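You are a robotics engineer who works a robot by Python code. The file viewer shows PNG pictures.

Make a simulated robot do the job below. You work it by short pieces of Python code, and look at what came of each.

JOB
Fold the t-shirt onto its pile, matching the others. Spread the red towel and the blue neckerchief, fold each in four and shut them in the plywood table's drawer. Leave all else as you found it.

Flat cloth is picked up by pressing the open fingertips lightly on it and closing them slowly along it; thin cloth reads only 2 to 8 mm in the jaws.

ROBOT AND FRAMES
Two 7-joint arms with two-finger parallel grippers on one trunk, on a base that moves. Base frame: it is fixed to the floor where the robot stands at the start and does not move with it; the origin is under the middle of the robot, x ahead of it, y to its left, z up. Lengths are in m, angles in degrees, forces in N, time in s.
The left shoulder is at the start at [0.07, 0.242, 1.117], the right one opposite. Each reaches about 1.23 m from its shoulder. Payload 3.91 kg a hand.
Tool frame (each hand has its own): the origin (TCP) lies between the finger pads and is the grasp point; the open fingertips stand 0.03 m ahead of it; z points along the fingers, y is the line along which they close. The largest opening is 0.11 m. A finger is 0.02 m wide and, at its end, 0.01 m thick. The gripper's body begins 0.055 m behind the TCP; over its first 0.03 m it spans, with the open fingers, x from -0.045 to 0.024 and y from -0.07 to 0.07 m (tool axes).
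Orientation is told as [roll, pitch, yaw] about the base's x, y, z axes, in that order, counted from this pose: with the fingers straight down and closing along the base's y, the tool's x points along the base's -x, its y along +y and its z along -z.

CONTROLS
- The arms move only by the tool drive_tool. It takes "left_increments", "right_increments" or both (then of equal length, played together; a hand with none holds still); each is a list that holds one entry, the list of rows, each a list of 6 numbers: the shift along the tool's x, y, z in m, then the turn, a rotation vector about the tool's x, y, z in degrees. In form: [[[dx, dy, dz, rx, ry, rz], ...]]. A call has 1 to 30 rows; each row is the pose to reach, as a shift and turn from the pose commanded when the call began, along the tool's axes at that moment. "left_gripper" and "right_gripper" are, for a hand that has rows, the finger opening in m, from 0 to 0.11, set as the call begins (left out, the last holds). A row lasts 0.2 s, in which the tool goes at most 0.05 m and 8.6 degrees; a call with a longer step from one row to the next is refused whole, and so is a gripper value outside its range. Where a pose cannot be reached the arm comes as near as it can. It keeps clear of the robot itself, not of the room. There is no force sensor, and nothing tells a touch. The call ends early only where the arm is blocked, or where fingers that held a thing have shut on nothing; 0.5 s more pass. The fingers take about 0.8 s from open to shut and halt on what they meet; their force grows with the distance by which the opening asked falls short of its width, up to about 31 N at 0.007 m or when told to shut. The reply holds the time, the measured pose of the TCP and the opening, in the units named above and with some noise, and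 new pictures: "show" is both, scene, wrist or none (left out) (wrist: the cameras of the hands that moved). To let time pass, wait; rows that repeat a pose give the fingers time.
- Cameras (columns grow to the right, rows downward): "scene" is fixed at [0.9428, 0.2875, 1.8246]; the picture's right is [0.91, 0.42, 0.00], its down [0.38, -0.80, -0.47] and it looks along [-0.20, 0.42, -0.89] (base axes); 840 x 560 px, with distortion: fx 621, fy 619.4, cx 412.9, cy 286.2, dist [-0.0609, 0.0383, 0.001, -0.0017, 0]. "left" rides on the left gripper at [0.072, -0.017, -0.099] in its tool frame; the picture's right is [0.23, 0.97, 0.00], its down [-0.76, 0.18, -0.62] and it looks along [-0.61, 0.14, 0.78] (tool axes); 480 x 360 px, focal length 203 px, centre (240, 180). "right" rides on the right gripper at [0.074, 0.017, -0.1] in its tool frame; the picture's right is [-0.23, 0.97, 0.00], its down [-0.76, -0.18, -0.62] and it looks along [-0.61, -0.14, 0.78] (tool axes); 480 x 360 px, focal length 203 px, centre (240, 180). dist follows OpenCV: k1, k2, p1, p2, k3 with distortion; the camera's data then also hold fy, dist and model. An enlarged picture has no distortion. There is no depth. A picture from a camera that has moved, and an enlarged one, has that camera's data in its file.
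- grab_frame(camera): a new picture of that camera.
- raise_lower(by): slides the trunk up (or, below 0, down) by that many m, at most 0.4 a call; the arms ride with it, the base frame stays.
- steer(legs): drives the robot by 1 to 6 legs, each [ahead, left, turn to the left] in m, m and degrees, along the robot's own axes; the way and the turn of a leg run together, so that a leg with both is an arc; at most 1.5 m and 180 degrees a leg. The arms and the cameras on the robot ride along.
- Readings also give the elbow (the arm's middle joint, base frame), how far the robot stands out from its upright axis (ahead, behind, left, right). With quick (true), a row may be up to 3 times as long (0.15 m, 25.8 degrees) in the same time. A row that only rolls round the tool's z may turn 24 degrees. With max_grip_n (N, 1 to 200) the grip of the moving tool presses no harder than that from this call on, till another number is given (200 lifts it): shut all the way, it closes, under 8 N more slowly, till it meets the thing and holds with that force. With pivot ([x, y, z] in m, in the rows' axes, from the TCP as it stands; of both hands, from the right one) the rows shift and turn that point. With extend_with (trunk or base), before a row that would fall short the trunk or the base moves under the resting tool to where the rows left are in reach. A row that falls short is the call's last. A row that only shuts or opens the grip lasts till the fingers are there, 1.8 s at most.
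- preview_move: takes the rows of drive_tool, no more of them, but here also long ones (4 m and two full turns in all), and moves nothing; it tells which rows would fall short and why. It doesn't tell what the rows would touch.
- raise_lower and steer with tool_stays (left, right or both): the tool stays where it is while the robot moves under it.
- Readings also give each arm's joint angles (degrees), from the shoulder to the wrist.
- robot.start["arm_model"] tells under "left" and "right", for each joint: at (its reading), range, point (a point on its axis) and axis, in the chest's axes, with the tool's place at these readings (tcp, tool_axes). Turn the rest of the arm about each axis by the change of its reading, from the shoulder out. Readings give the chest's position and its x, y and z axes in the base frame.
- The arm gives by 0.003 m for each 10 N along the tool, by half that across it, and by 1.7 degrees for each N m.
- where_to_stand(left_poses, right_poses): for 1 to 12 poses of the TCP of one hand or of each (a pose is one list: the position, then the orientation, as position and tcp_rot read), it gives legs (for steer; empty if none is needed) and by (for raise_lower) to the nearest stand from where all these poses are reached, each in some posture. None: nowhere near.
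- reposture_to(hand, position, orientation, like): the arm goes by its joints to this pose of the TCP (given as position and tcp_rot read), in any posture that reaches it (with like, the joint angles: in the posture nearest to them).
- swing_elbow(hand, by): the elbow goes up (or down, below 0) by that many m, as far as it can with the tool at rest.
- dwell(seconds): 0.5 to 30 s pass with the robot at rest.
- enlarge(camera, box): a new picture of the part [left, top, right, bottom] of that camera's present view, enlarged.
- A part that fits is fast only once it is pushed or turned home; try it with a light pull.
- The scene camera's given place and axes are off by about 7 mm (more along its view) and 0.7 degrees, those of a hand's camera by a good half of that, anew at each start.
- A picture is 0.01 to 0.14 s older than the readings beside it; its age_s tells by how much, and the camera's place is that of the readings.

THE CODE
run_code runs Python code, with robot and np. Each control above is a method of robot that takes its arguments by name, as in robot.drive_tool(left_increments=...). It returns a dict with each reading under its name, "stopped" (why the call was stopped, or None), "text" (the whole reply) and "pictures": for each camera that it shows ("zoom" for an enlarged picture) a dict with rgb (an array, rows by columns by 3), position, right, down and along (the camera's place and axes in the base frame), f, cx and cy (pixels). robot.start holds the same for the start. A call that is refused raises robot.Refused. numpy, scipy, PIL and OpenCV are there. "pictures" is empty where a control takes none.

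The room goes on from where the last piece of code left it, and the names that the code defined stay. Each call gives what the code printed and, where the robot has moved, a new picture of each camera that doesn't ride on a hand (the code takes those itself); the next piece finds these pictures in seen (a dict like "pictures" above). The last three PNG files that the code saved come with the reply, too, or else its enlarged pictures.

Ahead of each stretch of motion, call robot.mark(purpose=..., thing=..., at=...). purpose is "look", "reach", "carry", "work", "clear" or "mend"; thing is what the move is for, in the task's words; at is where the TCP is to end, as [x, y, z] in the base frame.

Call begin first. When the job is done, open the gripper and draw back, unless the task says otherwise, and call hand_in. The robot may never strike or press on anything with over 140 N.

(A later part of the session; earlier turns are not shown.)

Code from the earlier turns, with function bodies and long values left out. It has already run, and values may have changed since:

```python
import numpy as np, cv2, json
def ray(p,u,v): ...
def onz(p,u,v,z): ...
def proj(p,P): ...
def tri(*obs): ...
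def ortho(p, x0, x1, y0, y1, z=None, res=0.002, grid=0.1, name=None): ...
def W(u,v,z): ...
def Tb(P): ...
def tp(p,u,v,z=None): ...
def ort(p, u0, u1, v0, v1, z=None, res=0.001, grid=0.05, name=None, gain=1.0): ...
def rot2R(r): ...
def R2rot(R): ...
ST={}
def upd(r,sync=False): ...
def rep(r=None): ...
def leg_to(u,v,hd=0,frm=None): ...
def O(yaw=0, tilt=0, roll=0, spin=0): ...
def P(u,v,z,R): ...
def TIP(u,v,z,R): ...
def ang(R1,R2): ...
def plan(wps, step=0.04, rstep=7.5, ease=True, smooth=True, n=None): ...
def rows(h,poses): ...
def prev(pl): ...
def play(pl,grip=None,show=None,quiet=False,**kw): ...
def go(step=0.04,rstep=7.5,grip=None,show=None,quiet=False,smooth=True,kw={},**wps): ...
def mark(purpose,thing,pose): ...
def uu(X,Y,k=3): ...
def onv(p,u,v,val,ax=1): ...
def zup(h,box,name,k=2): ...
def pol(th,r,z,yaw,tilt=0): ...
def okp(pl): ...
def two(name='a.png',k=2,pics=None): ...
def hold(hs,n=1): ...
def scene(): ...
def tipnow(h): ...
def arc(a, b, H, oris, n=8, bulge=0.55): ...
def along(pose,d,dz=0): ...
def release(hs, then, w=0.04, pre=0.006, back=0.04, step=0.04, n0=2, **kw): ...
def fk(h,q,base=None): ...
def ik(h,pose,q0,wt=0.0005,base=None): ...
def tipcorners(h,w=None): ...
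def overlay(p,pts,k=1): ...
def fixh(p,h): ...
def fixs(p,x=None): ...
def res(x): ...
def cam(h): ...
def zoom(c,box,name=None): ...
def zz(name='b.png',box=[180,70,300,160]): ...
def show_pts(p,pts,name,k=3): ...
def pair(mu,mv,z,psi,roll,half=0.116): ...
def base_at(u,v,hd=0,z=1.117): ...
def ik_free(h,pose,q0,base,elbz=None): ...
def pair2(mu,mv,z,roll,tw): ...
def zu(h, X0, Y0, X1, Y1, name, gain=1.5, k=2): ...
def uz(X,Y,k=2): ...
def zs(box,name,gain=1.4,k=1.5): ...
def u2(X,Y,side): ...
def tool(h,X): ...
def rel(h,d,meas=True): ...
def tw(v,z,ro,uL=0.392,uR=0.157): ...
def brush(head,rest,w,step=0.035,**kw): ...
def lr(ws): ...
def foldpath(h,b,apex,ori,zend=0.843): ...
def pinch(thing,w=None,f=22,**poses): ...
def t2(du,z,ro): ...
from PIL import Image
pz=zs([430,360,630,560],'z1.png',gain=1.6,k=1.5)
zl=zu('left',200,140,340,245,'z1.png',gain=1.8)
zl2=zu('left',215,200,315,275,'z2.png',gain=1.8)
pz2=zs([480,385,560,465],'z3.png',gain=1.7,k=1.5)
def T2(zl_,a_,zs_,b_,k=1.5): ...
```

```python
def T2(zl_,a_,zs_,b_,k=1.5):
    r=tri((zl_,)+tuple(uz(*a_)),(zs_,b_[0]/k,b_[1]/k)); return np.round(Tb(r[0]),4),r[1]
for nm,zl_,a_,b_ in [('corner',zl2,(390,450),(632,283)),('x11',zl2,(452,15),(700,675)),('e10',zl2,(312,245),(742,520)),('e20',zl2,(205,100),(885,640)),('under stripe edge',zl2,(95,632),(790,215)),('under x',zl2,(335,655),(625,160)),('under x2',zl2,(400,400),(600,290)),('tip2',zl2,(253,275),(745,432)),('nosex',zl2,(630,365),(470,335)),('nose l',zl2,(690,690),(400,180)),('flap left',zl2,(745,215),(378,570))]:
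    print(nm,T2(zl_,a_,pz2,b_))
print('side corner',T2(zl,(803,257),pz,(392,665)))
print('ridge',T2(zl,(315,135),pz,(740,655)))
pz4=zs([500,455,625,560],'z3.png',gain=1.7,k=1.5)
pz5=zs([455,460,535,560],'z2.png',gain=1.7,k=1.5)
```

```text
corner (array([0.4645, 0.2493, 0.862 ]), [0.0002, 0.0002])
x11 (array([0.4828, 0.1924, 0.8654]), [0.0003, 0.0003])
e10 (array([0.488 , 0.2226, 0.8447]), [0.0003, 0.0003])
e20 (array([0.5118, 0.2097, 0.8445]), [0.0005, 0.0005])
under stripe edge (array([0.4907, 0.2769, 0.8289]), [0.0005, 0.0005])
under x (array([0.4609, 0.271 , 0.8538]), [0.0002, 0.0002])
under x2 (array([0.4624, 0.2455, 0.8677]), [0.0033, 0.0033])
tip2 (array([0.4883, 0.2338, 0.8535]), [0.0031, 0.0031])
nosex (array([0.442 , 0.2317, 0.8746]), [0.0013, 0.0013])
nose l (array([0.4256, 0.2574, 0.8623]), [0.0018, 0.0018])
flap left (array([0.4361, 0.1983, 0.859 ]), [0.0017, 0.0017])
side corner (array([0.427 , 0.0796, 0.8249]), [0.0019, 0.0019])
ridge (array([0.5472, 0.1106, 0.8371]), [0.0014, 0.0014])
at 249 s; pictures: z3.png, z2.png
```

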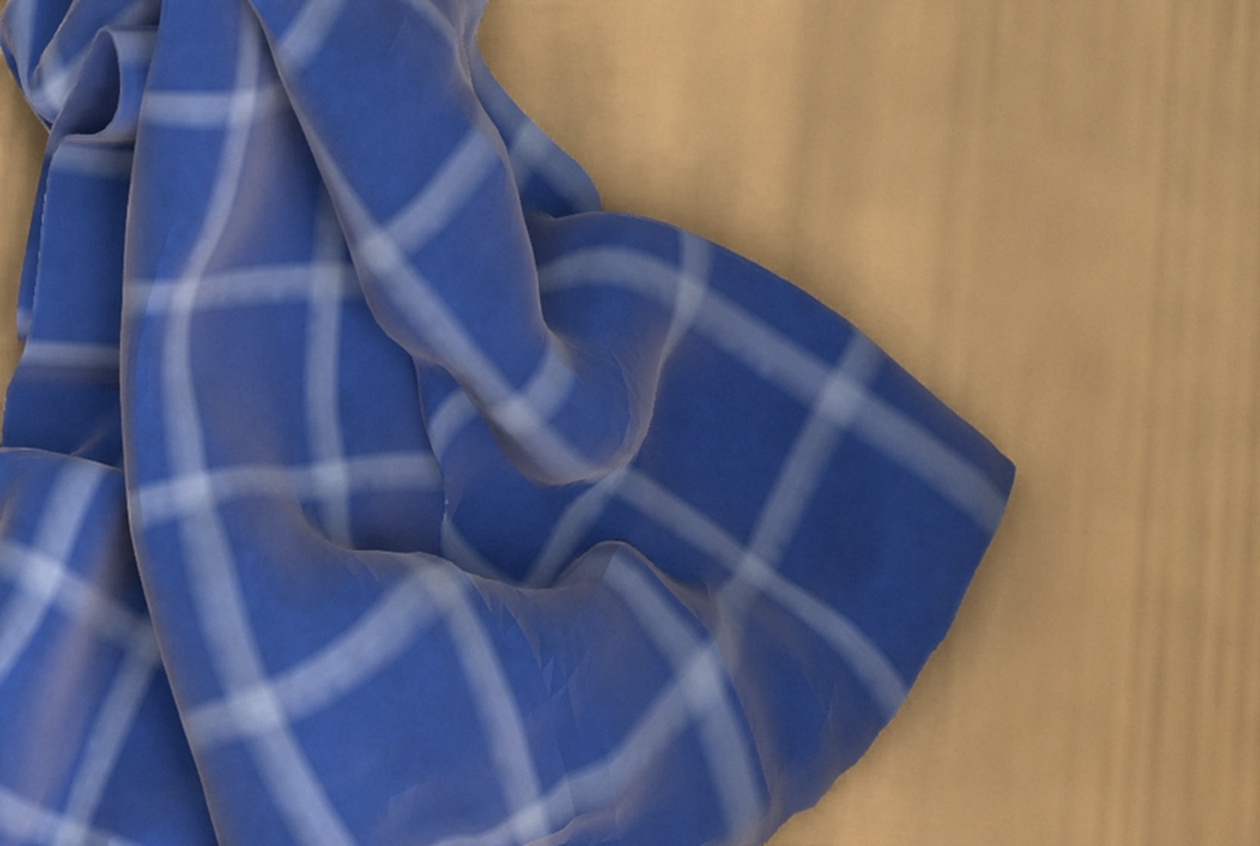

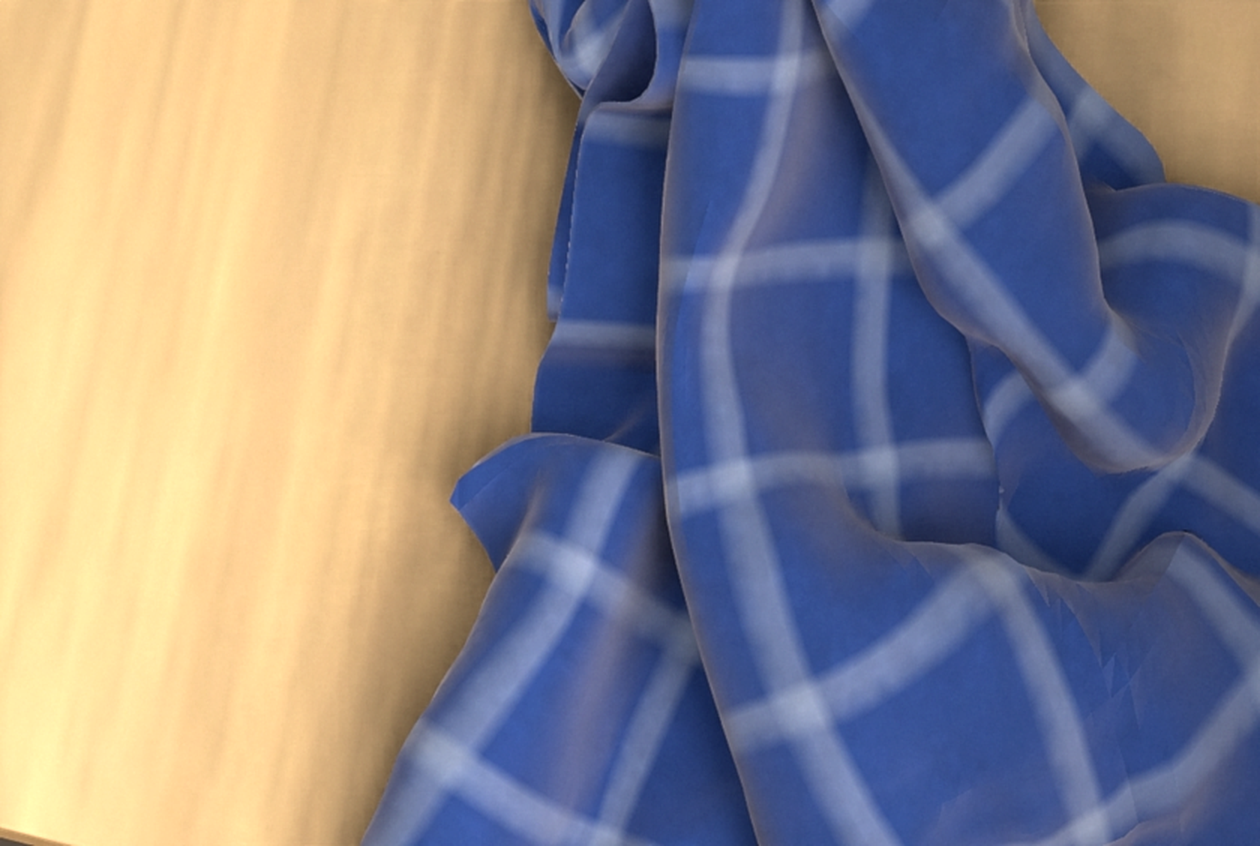

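```python
zl3=zu('left',195,245,295,320,'z1.png',gain=1.9)
zl4=zu('left',285,150,345,195,'z2.png',gain=1.9)
im=Image.fromarray(np.clip(pz['rgb']*1.7,0,255).astype(np.uint8)).crop((290,40,490,240)).resize((1000,1000),Image.BICUBIC);im.save('z3.png')
```

```text
at 249 s; pictures: z1.png, z2.png, z3.png
```

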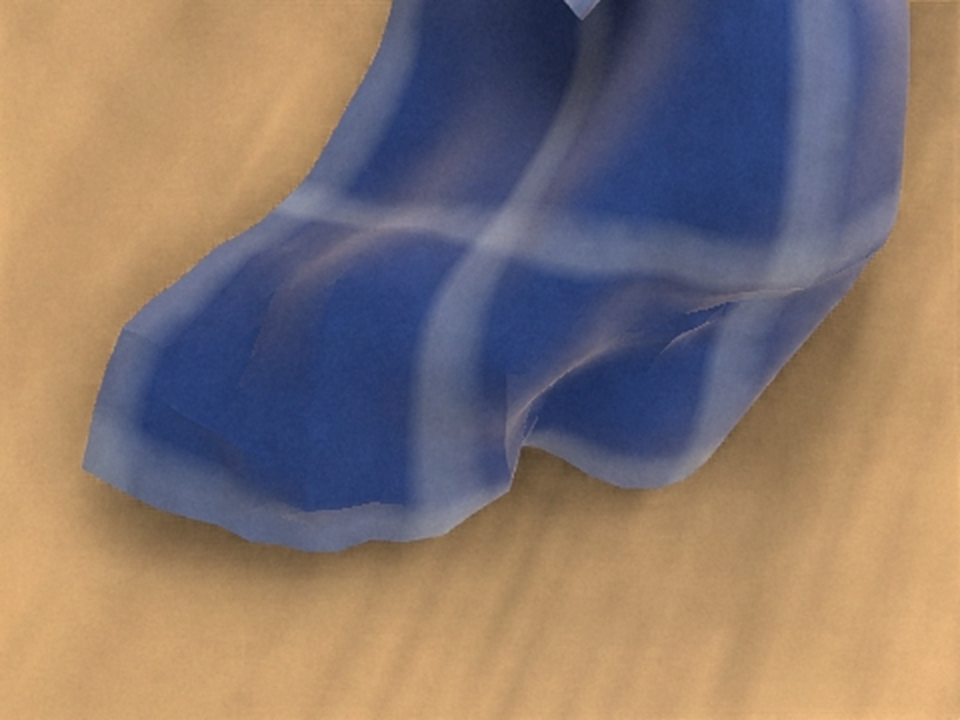

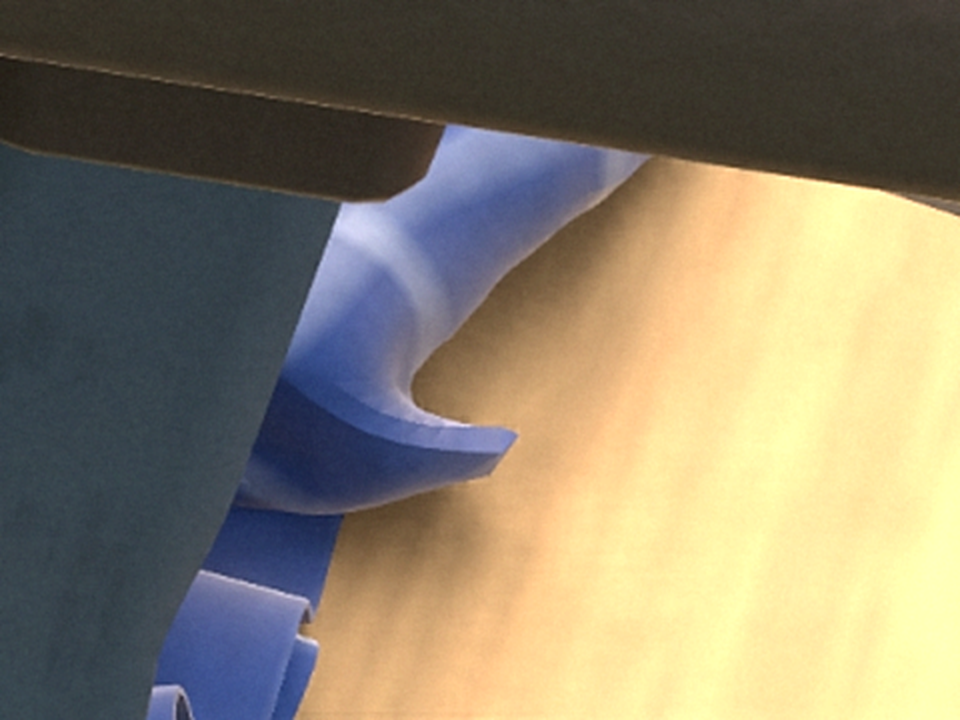

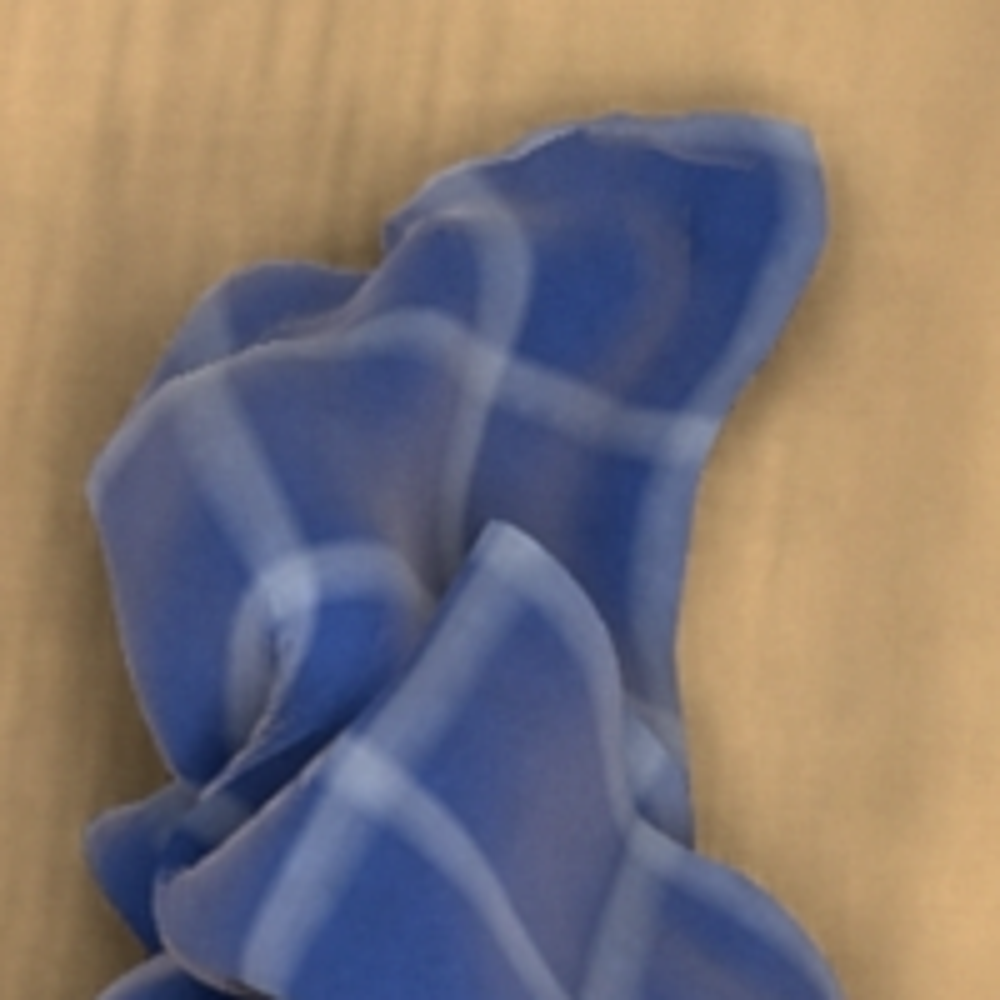

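```python
def C(x,y): return (x/5+290,y/5+40)
for nm,a_,b_ in [('corner',(85,468),C(810,128)),('side kink',(122,330),C(828,225)),('side 1',(285,205),C(712,440)),('x11',(490,240),C(500,362)),('near 1',(445,535),C(450,175)),('near mid',(300,548),C(615,113)),('near 1.5',(510,490),C(385,228)),('near2',(690,478),C(225,280))]:
    r=tri((zl3,)+tuple(uz(*a_)),(pz,)+b_); print(nm,np.round(Tb(r[0]),4),r[1])
```

```text
corner [0.4958 0.315  0.8344] [0.0004, 0.0004]
side kink [0.4989 0.3013 0.8401] [0.0003, 0.0003]
side 1 [0.4914 0.277  0.8261] [0.0002, 0.0002]
x11 [0.4636 0.2732 0.8474] [0.0006, 0.0006]
near 1 [0.4554 0.3004 0.8313] [0.0001, 0.0001]
near mid [0.4708 0.3101 0.8379] [0.002, 0.002]
near 1.5 [0.45   0.2926 0.8297] [0.001, 0.001]
near2 [0.4321 0.2815 0.8304] [0.0008, 0.0008]
at 249 s; pictures: none, as the robot has not moved
```

```python
pre=TIP(0.487,0.304,0.858,O(-40))
pl=plan({'left':[pre]},step=0.035)
print(okp(pl))
mark('reach','blue neckerchief',pre)
play(pl,grip=0.05)
zl=zu('left',170,140,350,275,'z1.png',gain=1.8)
```

```text
PREVIEW 6 rows: every row is in reach
True
left [0.4876 0.304  0.8885] rot [ -0.    0.2 -40.1] w 0.0498 err [0.0006 0.     0.0005] elb [0.35 0.77 1.23] [104.2, 15.6, -121.1, 66.2, 114.4, -71.6, 37.8]
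right [-0.0008  0.3299  1.05  ] rot [ -0.2  -0.1 109.9] w 0.0356 err [-0.0008 -0.0001  0.    ] elb [-0.43  0.07  1.3 ] [123.9, 54.9, -111.4, 131.8, -71.7, 82.7, 107.2]
t 251.0 base [-0.3414  0.8203] -35.0 chest z 1.1173 out [1.04, 0.27, 0.46, 0.76] stopped None
at 251 s; pictures: scene, z1.png
```

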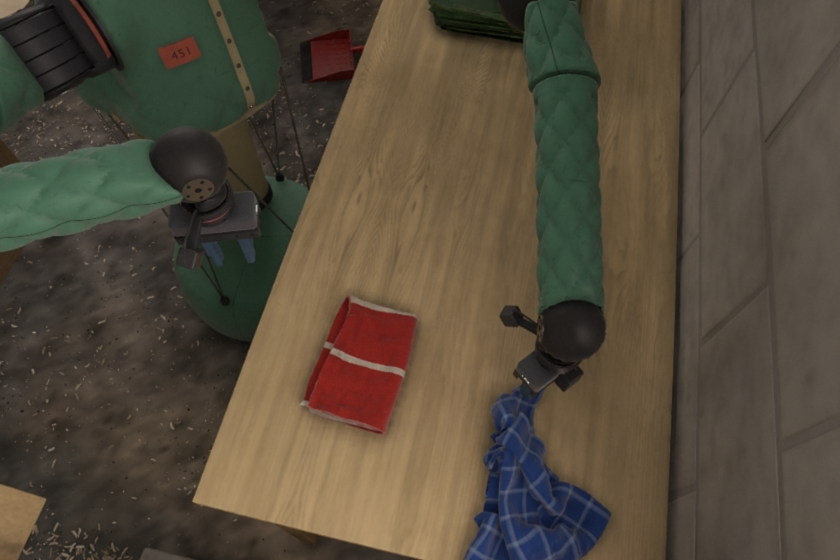

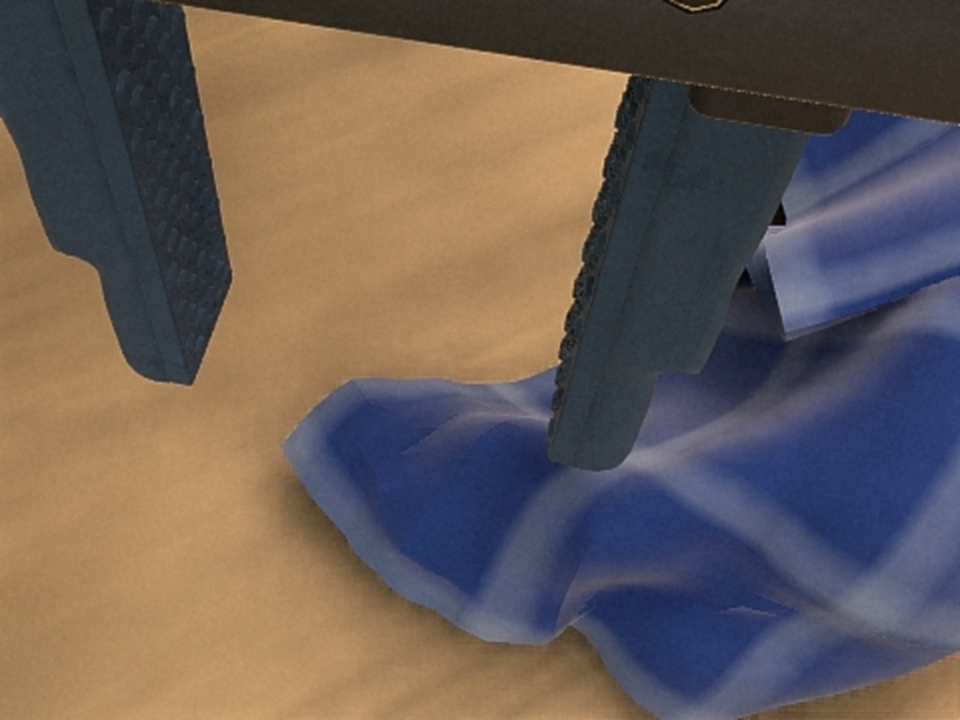

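```python
pinch('blue neckerchief',f=24,left=TIP(0.487,0.304,0.8193,O(-40)))
zl=zu('left',190,140,330,245,'z1.png',gain=1.8)
```

```text
left [0.488  0.3038 0.8506] rot [  0.    0.  -39.7] w 0.002 err [ 0.001  -0.0002  0.0013] elb [0.35 0.77 1.21] [102.2, 15.1, -122.0, 65.6, 113.5, -69.3, 38.2]
right [-0.0007  0.3299  1.0501] rot [ -0.2  -0.1 109.9] w 0.0356 err [-0.0007 -0.0001  0.0001] elb [-0.43  0.07  1.3 ] [124.0, 54.8, -111.3, 131.7, -71.6, 82.8, 107.2]
t 255.7 base [-0.3414  0.8203] -35.0 chest z 1.1158 out [1.04, 0.27, 0.45, 0.76] stopped None
at 256 s; pictures: scene, z1.png
```

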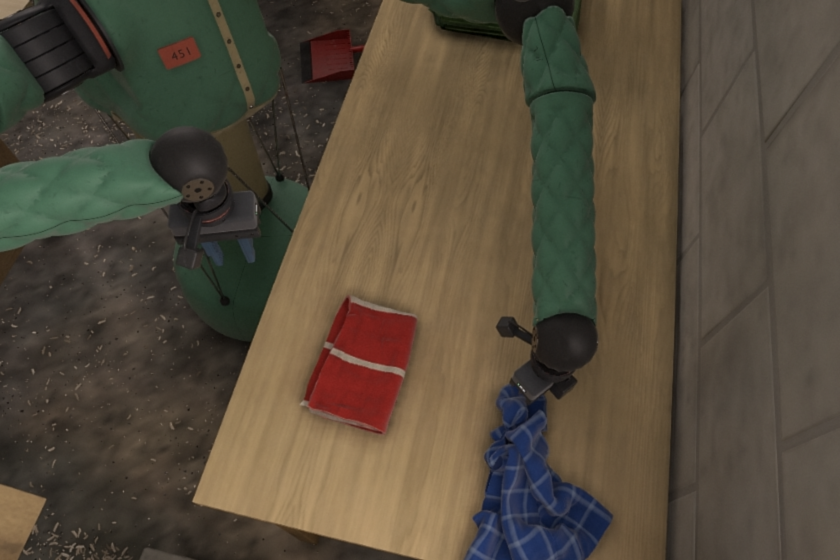

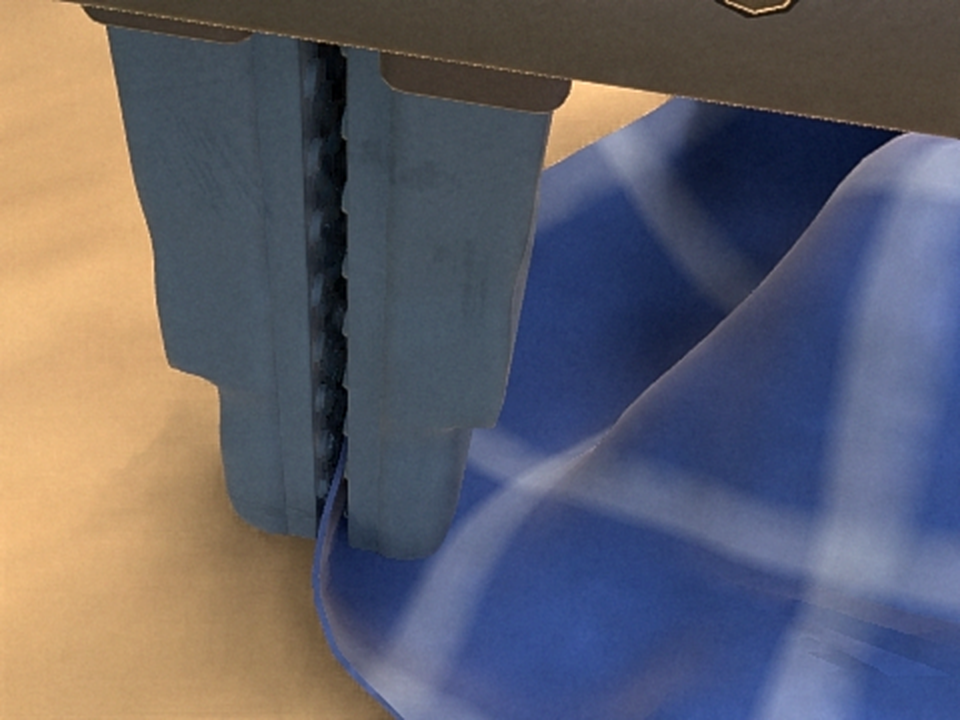

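```python
Lw=[TIP(0.485,0.315,0.90,O(-42,4)),TIP(0.45,0.45,1.22,O(-55,30)),TIP(0.38,0.65,1.50,O(-65,58))]
Rw=[TIP(0.005,0.335,1.025,O(114)),TIP(0.09,0.38,1.06,O(175,-28)),TIP(0.21,0.43,1.13,O(235,-68))]
pl=plan({'left':Lw,'right':Rw},step=0.04)
print(okp(pl))
for h in ['left','right']:
    q=np.array(ST[h+'_joints'] if h+'_joints' in ST else ST[[k for k in ST if h in k and 'joint' in k][0]])
    for i,ps in enumerate(pl[h]):
        q,e=ik(h,ps,q)
        if i%4==3 or i==len(pl[h])-1: print(h,i,np.round(q),round(e,4),np.round(Tb(fk(h,q)[2][3]),2))
print([k for k in ST])
```

```text
PREVIEW 22 rows: every row is in reach
True
left 3 [ 111.   21. -120.   74.  111.  -68.   37.] 0.0 [0.34 0.82 1.29]
left 7 [ 122.   31. -118.   88.  107.  -65.   36.] 0.0 [0.33 0.93 1.36]
left 11 [ 131.   41. -115.   97.  105.  -64.   33.] 0.0 [0.31 1.04 1.4 ]
left 15 [ 139.   51. -110.  102.  105.  -63.   29.] 0.0 [0.28 1.14 1.39]
left 19 [ 145.   59. -104.  105.  108.  -63.   23.] 0.0 [0.25 1.22 1.37]
left 21 [ 147.   62. -102.  105.  109.  -63.   21.] 0.0 [0.24 1.25 1.36]
right 3 [ 123.   51. -110.  131.  -75.   82.   97.] 0.0 [-0.41  0.06  1.3 ]
right 7 [ 122.   50. -107.  133.  -85.   75.   76.] 0.0 [-0.4   0.06  1.3 ]
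right 11 [ 120.   50. -104.  134.  -93.   65.   54.] 0.0 [-0.39  0.06  1.29]
right 15 [112.  54. -99. 130. -87.  45.  25.] 0.0 [-0.41  0.04  1.23]
right 19 [ 95.  52. -83. 120. -61.  38. -22.] 0.0 [-0.37  0.03  1.14]
right 21 [ 88.  49. -77. 116. -52.  41. -36.] 0.0 [-0.34  0.04  1.11]
['stopped', 't', 'left_position', 'left_tcp_rot', 'left_gripper_width', 'left_joint angles', 'left_elbow', 'right_position', 'right_tcp_rot', 'right_gripper_width', 'right_joint angles', 'right_elbow', 'trunk travel left (down, up)', 'robot x, y, heading', 'stands out', 'chest position', 'chest axes', 'arm_model', 'stopped in leg 1', "left joints allow a turn about the tool's z of", "right joints allow a turn about the tool's z of"]
at 256 s; pictures: scene
```

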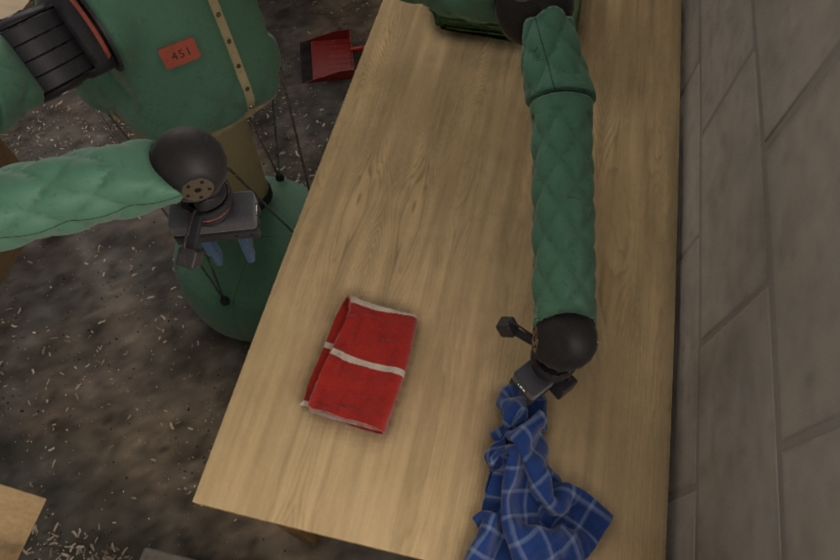

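```python
Lw=[TIP(0.485,0.315,0.90,O(-42,4)),TIP(0.455,0.45,1.22,O(-55,30)),TIP(0.39,0.67,1.50,O(-65,58))]
Rw=[TIP(0.005,0.338,1.025,O(114)),TIP(0.085,0.40,1.06,O(175,-28)),TIP(0.205,0.465,1.15,O(232,-66))]
pl=plan({'left':Lw,'right':Rw},step=0.036)
assert okp(pl)
mark('carry','blue neckerchief',Lw[-1])
play(pl,grip={'left':0.0,'right':0.04},max_grip_n=26)
pR=cam('right');pLc=cam('left')
Image.fromarray(np.hstack([np.rot90(pLc['rgb'],2),pR['rgb']])).resize((1920,720),Image.LANCZOS).save('a.png')
```

```text
PREVIEW 24 rows: every row is in reach
left [0.3793 0.6941 1.5159] rot [  0.1 -57.9 -65.2] w 0.0017 err [0.     0.0011 0.    ] elb [0.25 1.27 1.36] [148.8, 62.3, -102.4, 106.1, 109.4, -64.7, 20.5]
right [0.1871 0.4444 1.1619] rot [   0.1   66.2 -128. ] w 0.0405 err [-0.001   0.001  -0.0003] elb [-0.34  0.04  1.16] [95.2, 50.2, -80.9, 121.3, -57.2, 36.1, -25.6]
t 261.7 base [-0.3414  0.8203] -35.0 chest z 1.1164 out [0.7, 0.27, 0.8, 0.72] stopped None
at 263 s; pictures: scene, a.png
```

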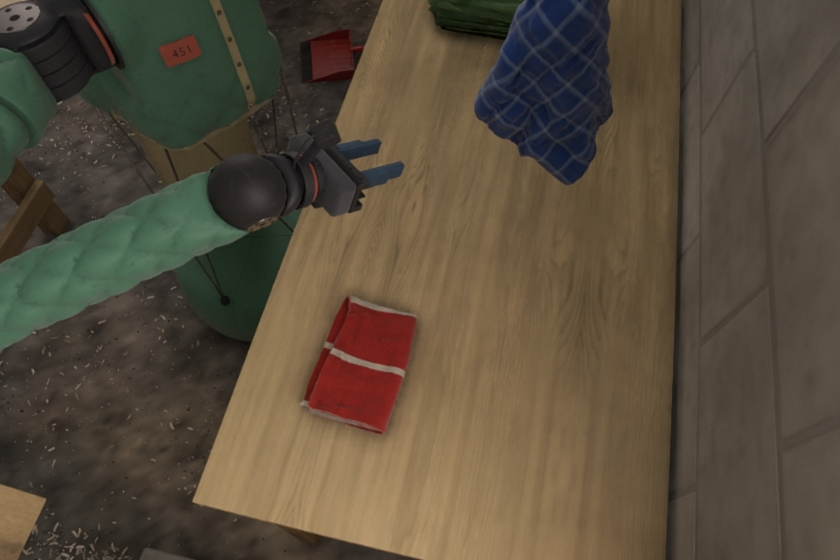

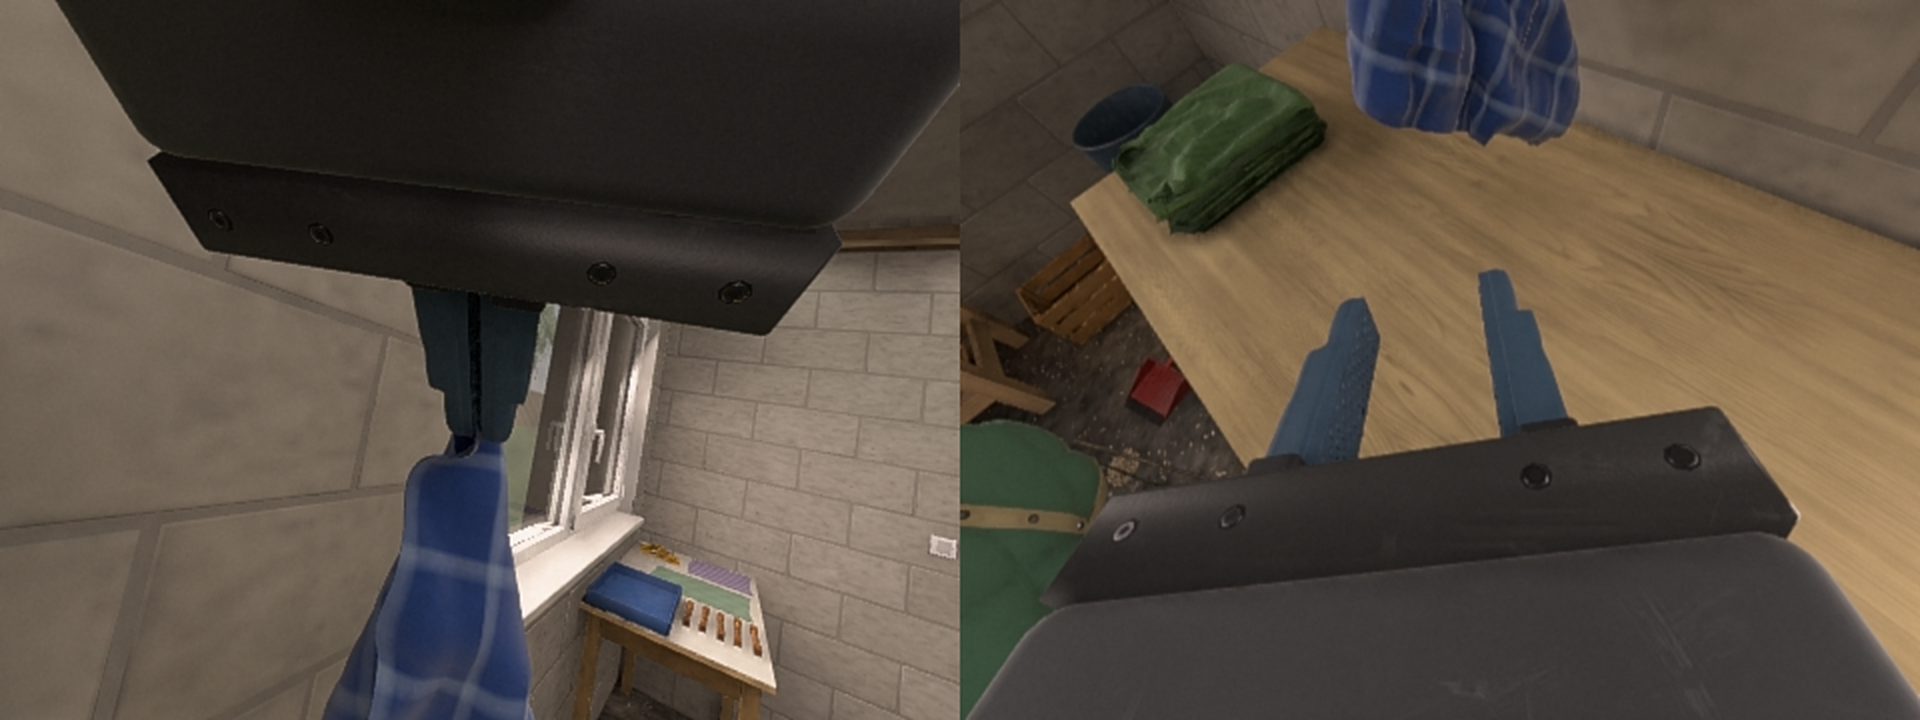

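```python
def zn(h,box,name,gain=1.6,k=2):
    p=zoom(h,box);im=Image.fromarray(np.clip(p['rgb']*gain,0,255).astype(np.uint8));im.resize((im.width*k,im.height*k),Image.LANCZOS).save(name);return p
pz=zs([440,0,660,200],'z1.png',gain=2.0,k=1.5)
zr=zn('right',[185,0,325,105],'z2.png',gain=1.8)
```

```text
at 264 s; pictures: z1.png, z2.png
```

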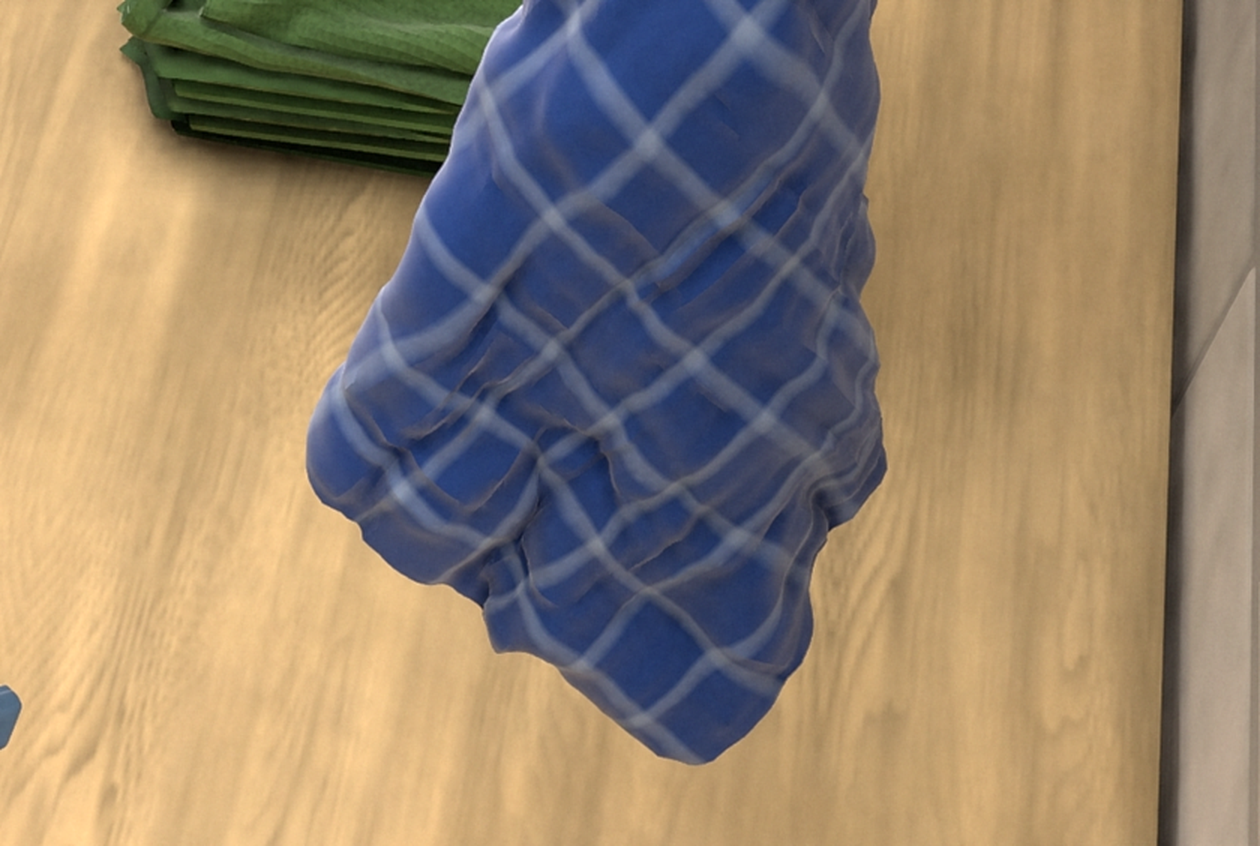

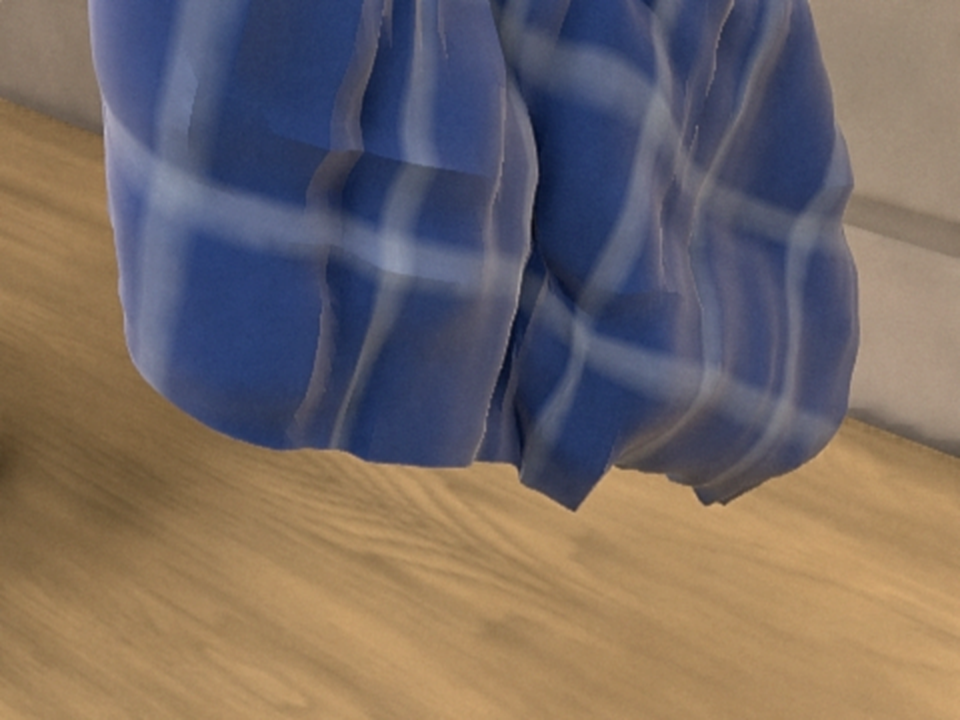

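```python
def T3(p1,a_,p2,b_,k1=2,k2=1.5):
    r=tri((p1,a_[0]/k1,a_[1]/k1),(p2,b_[0]/k2,b_[1]/k2)); return np.round(Tb(r[0]),4),r[1]
for a_,b_ in [((400,250),(400,490)),((165,195),(335,400)),((580,335),(515,595)),((575,512),(497,652)),((715,505),(700,765)),((470,465),(440,583)),((710,380),(580,670)),((785,405),(640,722)),((335,448),(360,520))]:
    print(a_,b_,T3(zr,a_,pz,b_))
zl=zu('left',150,200,330,360,'z1.png',gain=2.0)
```

```text
(400, 250) (400, 490) (array([0.3341, 0.5944, 1.1338]), [0.0018, 0.0018])
(165, 195) (335, 400) (array([0.3048, 0.6162, 1.1511]), [0.0005, 0.0005])
(580, 335) (515, 595) (array([0.3817, 0.597 , 1.0911]), [0.0, 0.0])
(575, 512) (497, 652) (array([0.3802, 0.6023, 1.0502]), [0.0016, 0.0016])
(715, 505) (700, 765) (array([0.4719, 0.6312, 0.9788]), [0.0031, 0.0031])
(470, 465) (440, 583) (array([0.3538, 0.607 , 1.0767]), [0.0018, 0.0018])
(710, 380) (580, 670) (array([0.4114, 0.5869, 1.0681]), [0.0004, 0.0004])
(785, 405) (640, 722) (array([0.4384, 0.5859, 1.0468]), [0.0002, 0.0002])
(335, 448) (360, 520) (array([0.3206, 0.6086, 1.1002]), [0.0021, 0.0021])
at 264 s; pictures: z1.png
```

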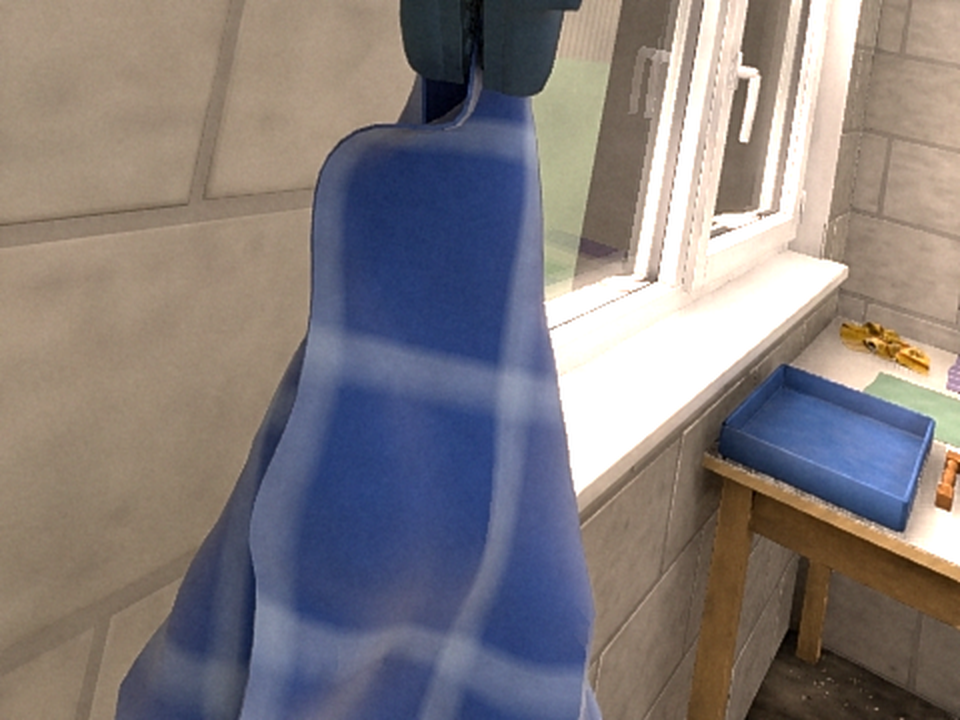

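```python
Lw=[TIP(0.39,0.67,1.465,O(-65,55,0,-65)),TIP(0.39,0.67,1.44,O(-65,52,0,-130))]
pl=plan({'left':Lw},step=0.036)
assert okp(pl)
mark('work','blue neckerchief',Lw[-1])
play(pl)
pz=zs([420,0,660,240],'z1.png',gain=2.0,k=1.5)
zr=zn('right',[160,0,360,150],'z2.png',gain=1.8)
```

```text
PREVIEW 19 rows: every row is in reach
left [0.3804 0.6919 1.458 ] rot [ 44.4  30.3 177.9] w 0.0018 err [ 0.0004  0.0005 -0.0005] elb [0.27 1.26 1.32] [140.1, 64.0, -95.3, 109.5, 106.4, -70.2, -107.4]
right [0.1876 0.4445 1.1618] rot [   0.    66.2 -128. ] w 0.0405 err [-0.0006  0.0011 -0.0004] elb [-0.34  0.04  1.16] [95.2, 50.2, -80.9, 121.3, -57.2, 36.1, -25.5]
t 268.4 base [-0.3414  0.8203] -35.0 chest z 1.1163 out [0.7, 0.27, 0.8, 0.72] stopped None
at 270 s; pictures: scene, z1.png, z2.png
```

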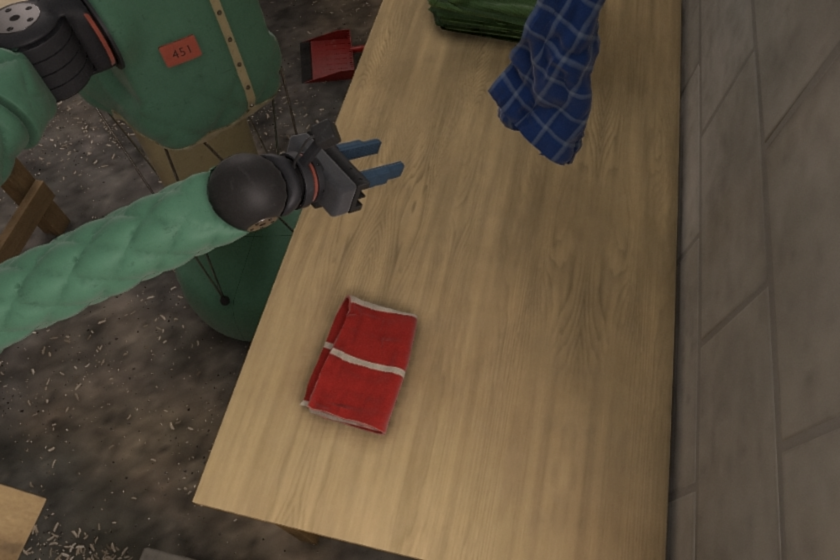

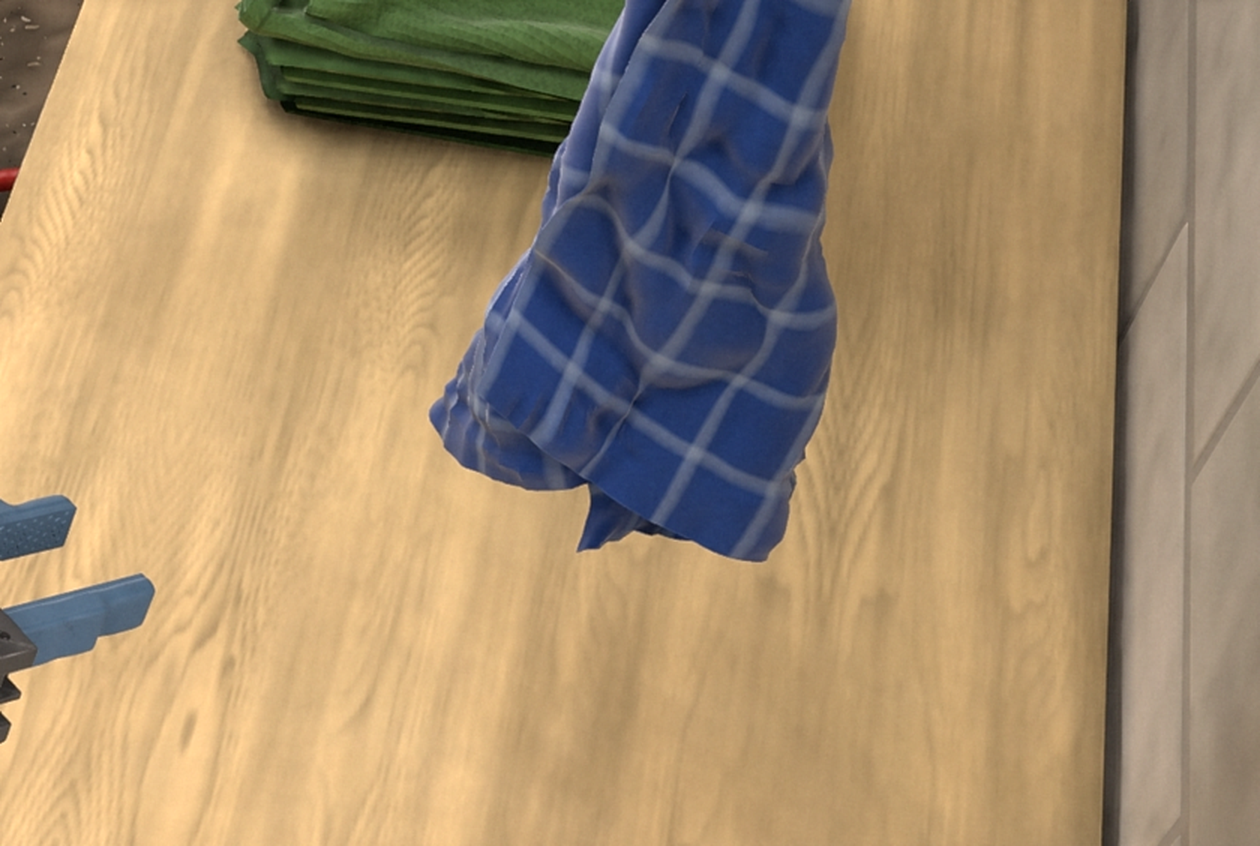

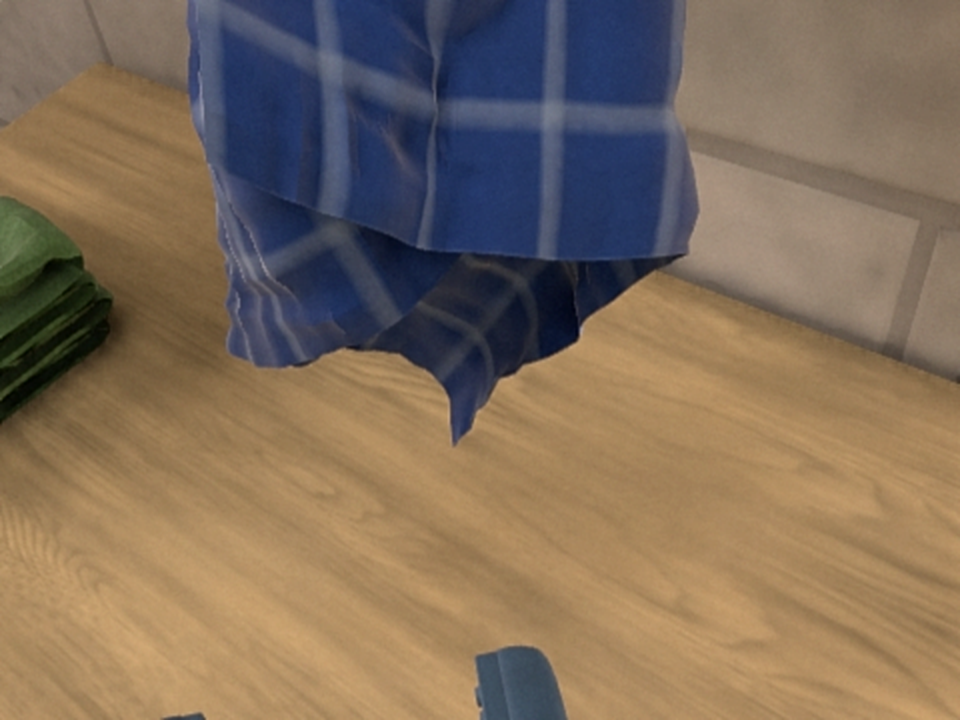

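```python
for nm,a_,b_ in [('Bc',(210,165),(478,400)),('h1',(335,218),(548,438)),('h2',(425,248),(588,475)),('h3',(547,258),(660,522)),('h4',(665,256),(738,556)),('x1',(330,65),(572,372)),('x2',(435,108),(628,412)),('x3',(553,115),(695,455)),('x4',(675,118),(785,492)),('x0',(208,10),(510,325)),('tail',(455,445),(578,552)),('A low',(228,350),(430,412)),('Ax',(340,232),(540,435)),('A2',(300,365),(470,468))]:
    print(nm,T3(zr,a_,pz,b_))
pz2=zs([470,30,560,130],'z1.png',gain=2.0,k=1.5)
zr2=zn('right',[185,0,265,90],'z2.png',gain=2.0)
pLc=cam('left');Image.fromarray(np.clip(pLc['rgb']*1.6,0,255).astype(np.uint8)).resize((960,720),Image.LANCZOS).save('z3.png')
```

```text
Bc (array([0.3246, 0.639 , 1.1198]), [0.0184, 0.0184])
h1 (array([0.3635, 0.6522, 1.0833]), [0.0117, 0.0117])
h2 (array([0.3876, 0.645 , 1.0651]), [0.0065, 0.0065])
h3 (array([0.4264, 0.6311, 1.0488]), [0.0, 0.0])
h4 (array([0.4646, 0.6147, 1.0407]), [0.0088, 0.0088])
x1 (array([0.3682, 0.6472, 1.1268]), [0.009, 0.009])
x2 (array([0.3988, 0.6456, 1.1045]), [0.004, 0.004])
x3 (array([0.4333, 0.6328, 1.0922]), [0.0008, 0.0008])
x4 (array([0.4767, 0.6229, 1.0787]), [0.0083, 0.0083])
x0 (array([0.3354, 0.6442, 1.1531]), [0.012, 0.012])
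tail (array([0.3946, 0.6629, 0.9775]), [0.003, 0.003])
A low (array([0.3094, 0.6588, 1.0717]), [0.0057, 0.0057])
Ax (array([0.3607, 0.6508, 1.0823]), [0.009, 0.009])
A2 (array([0.332 , 0.6517, 1.0519]), [0.0088, 0.0088])
at 270 s; pictures: z1.png, z2.png, z3.png
```

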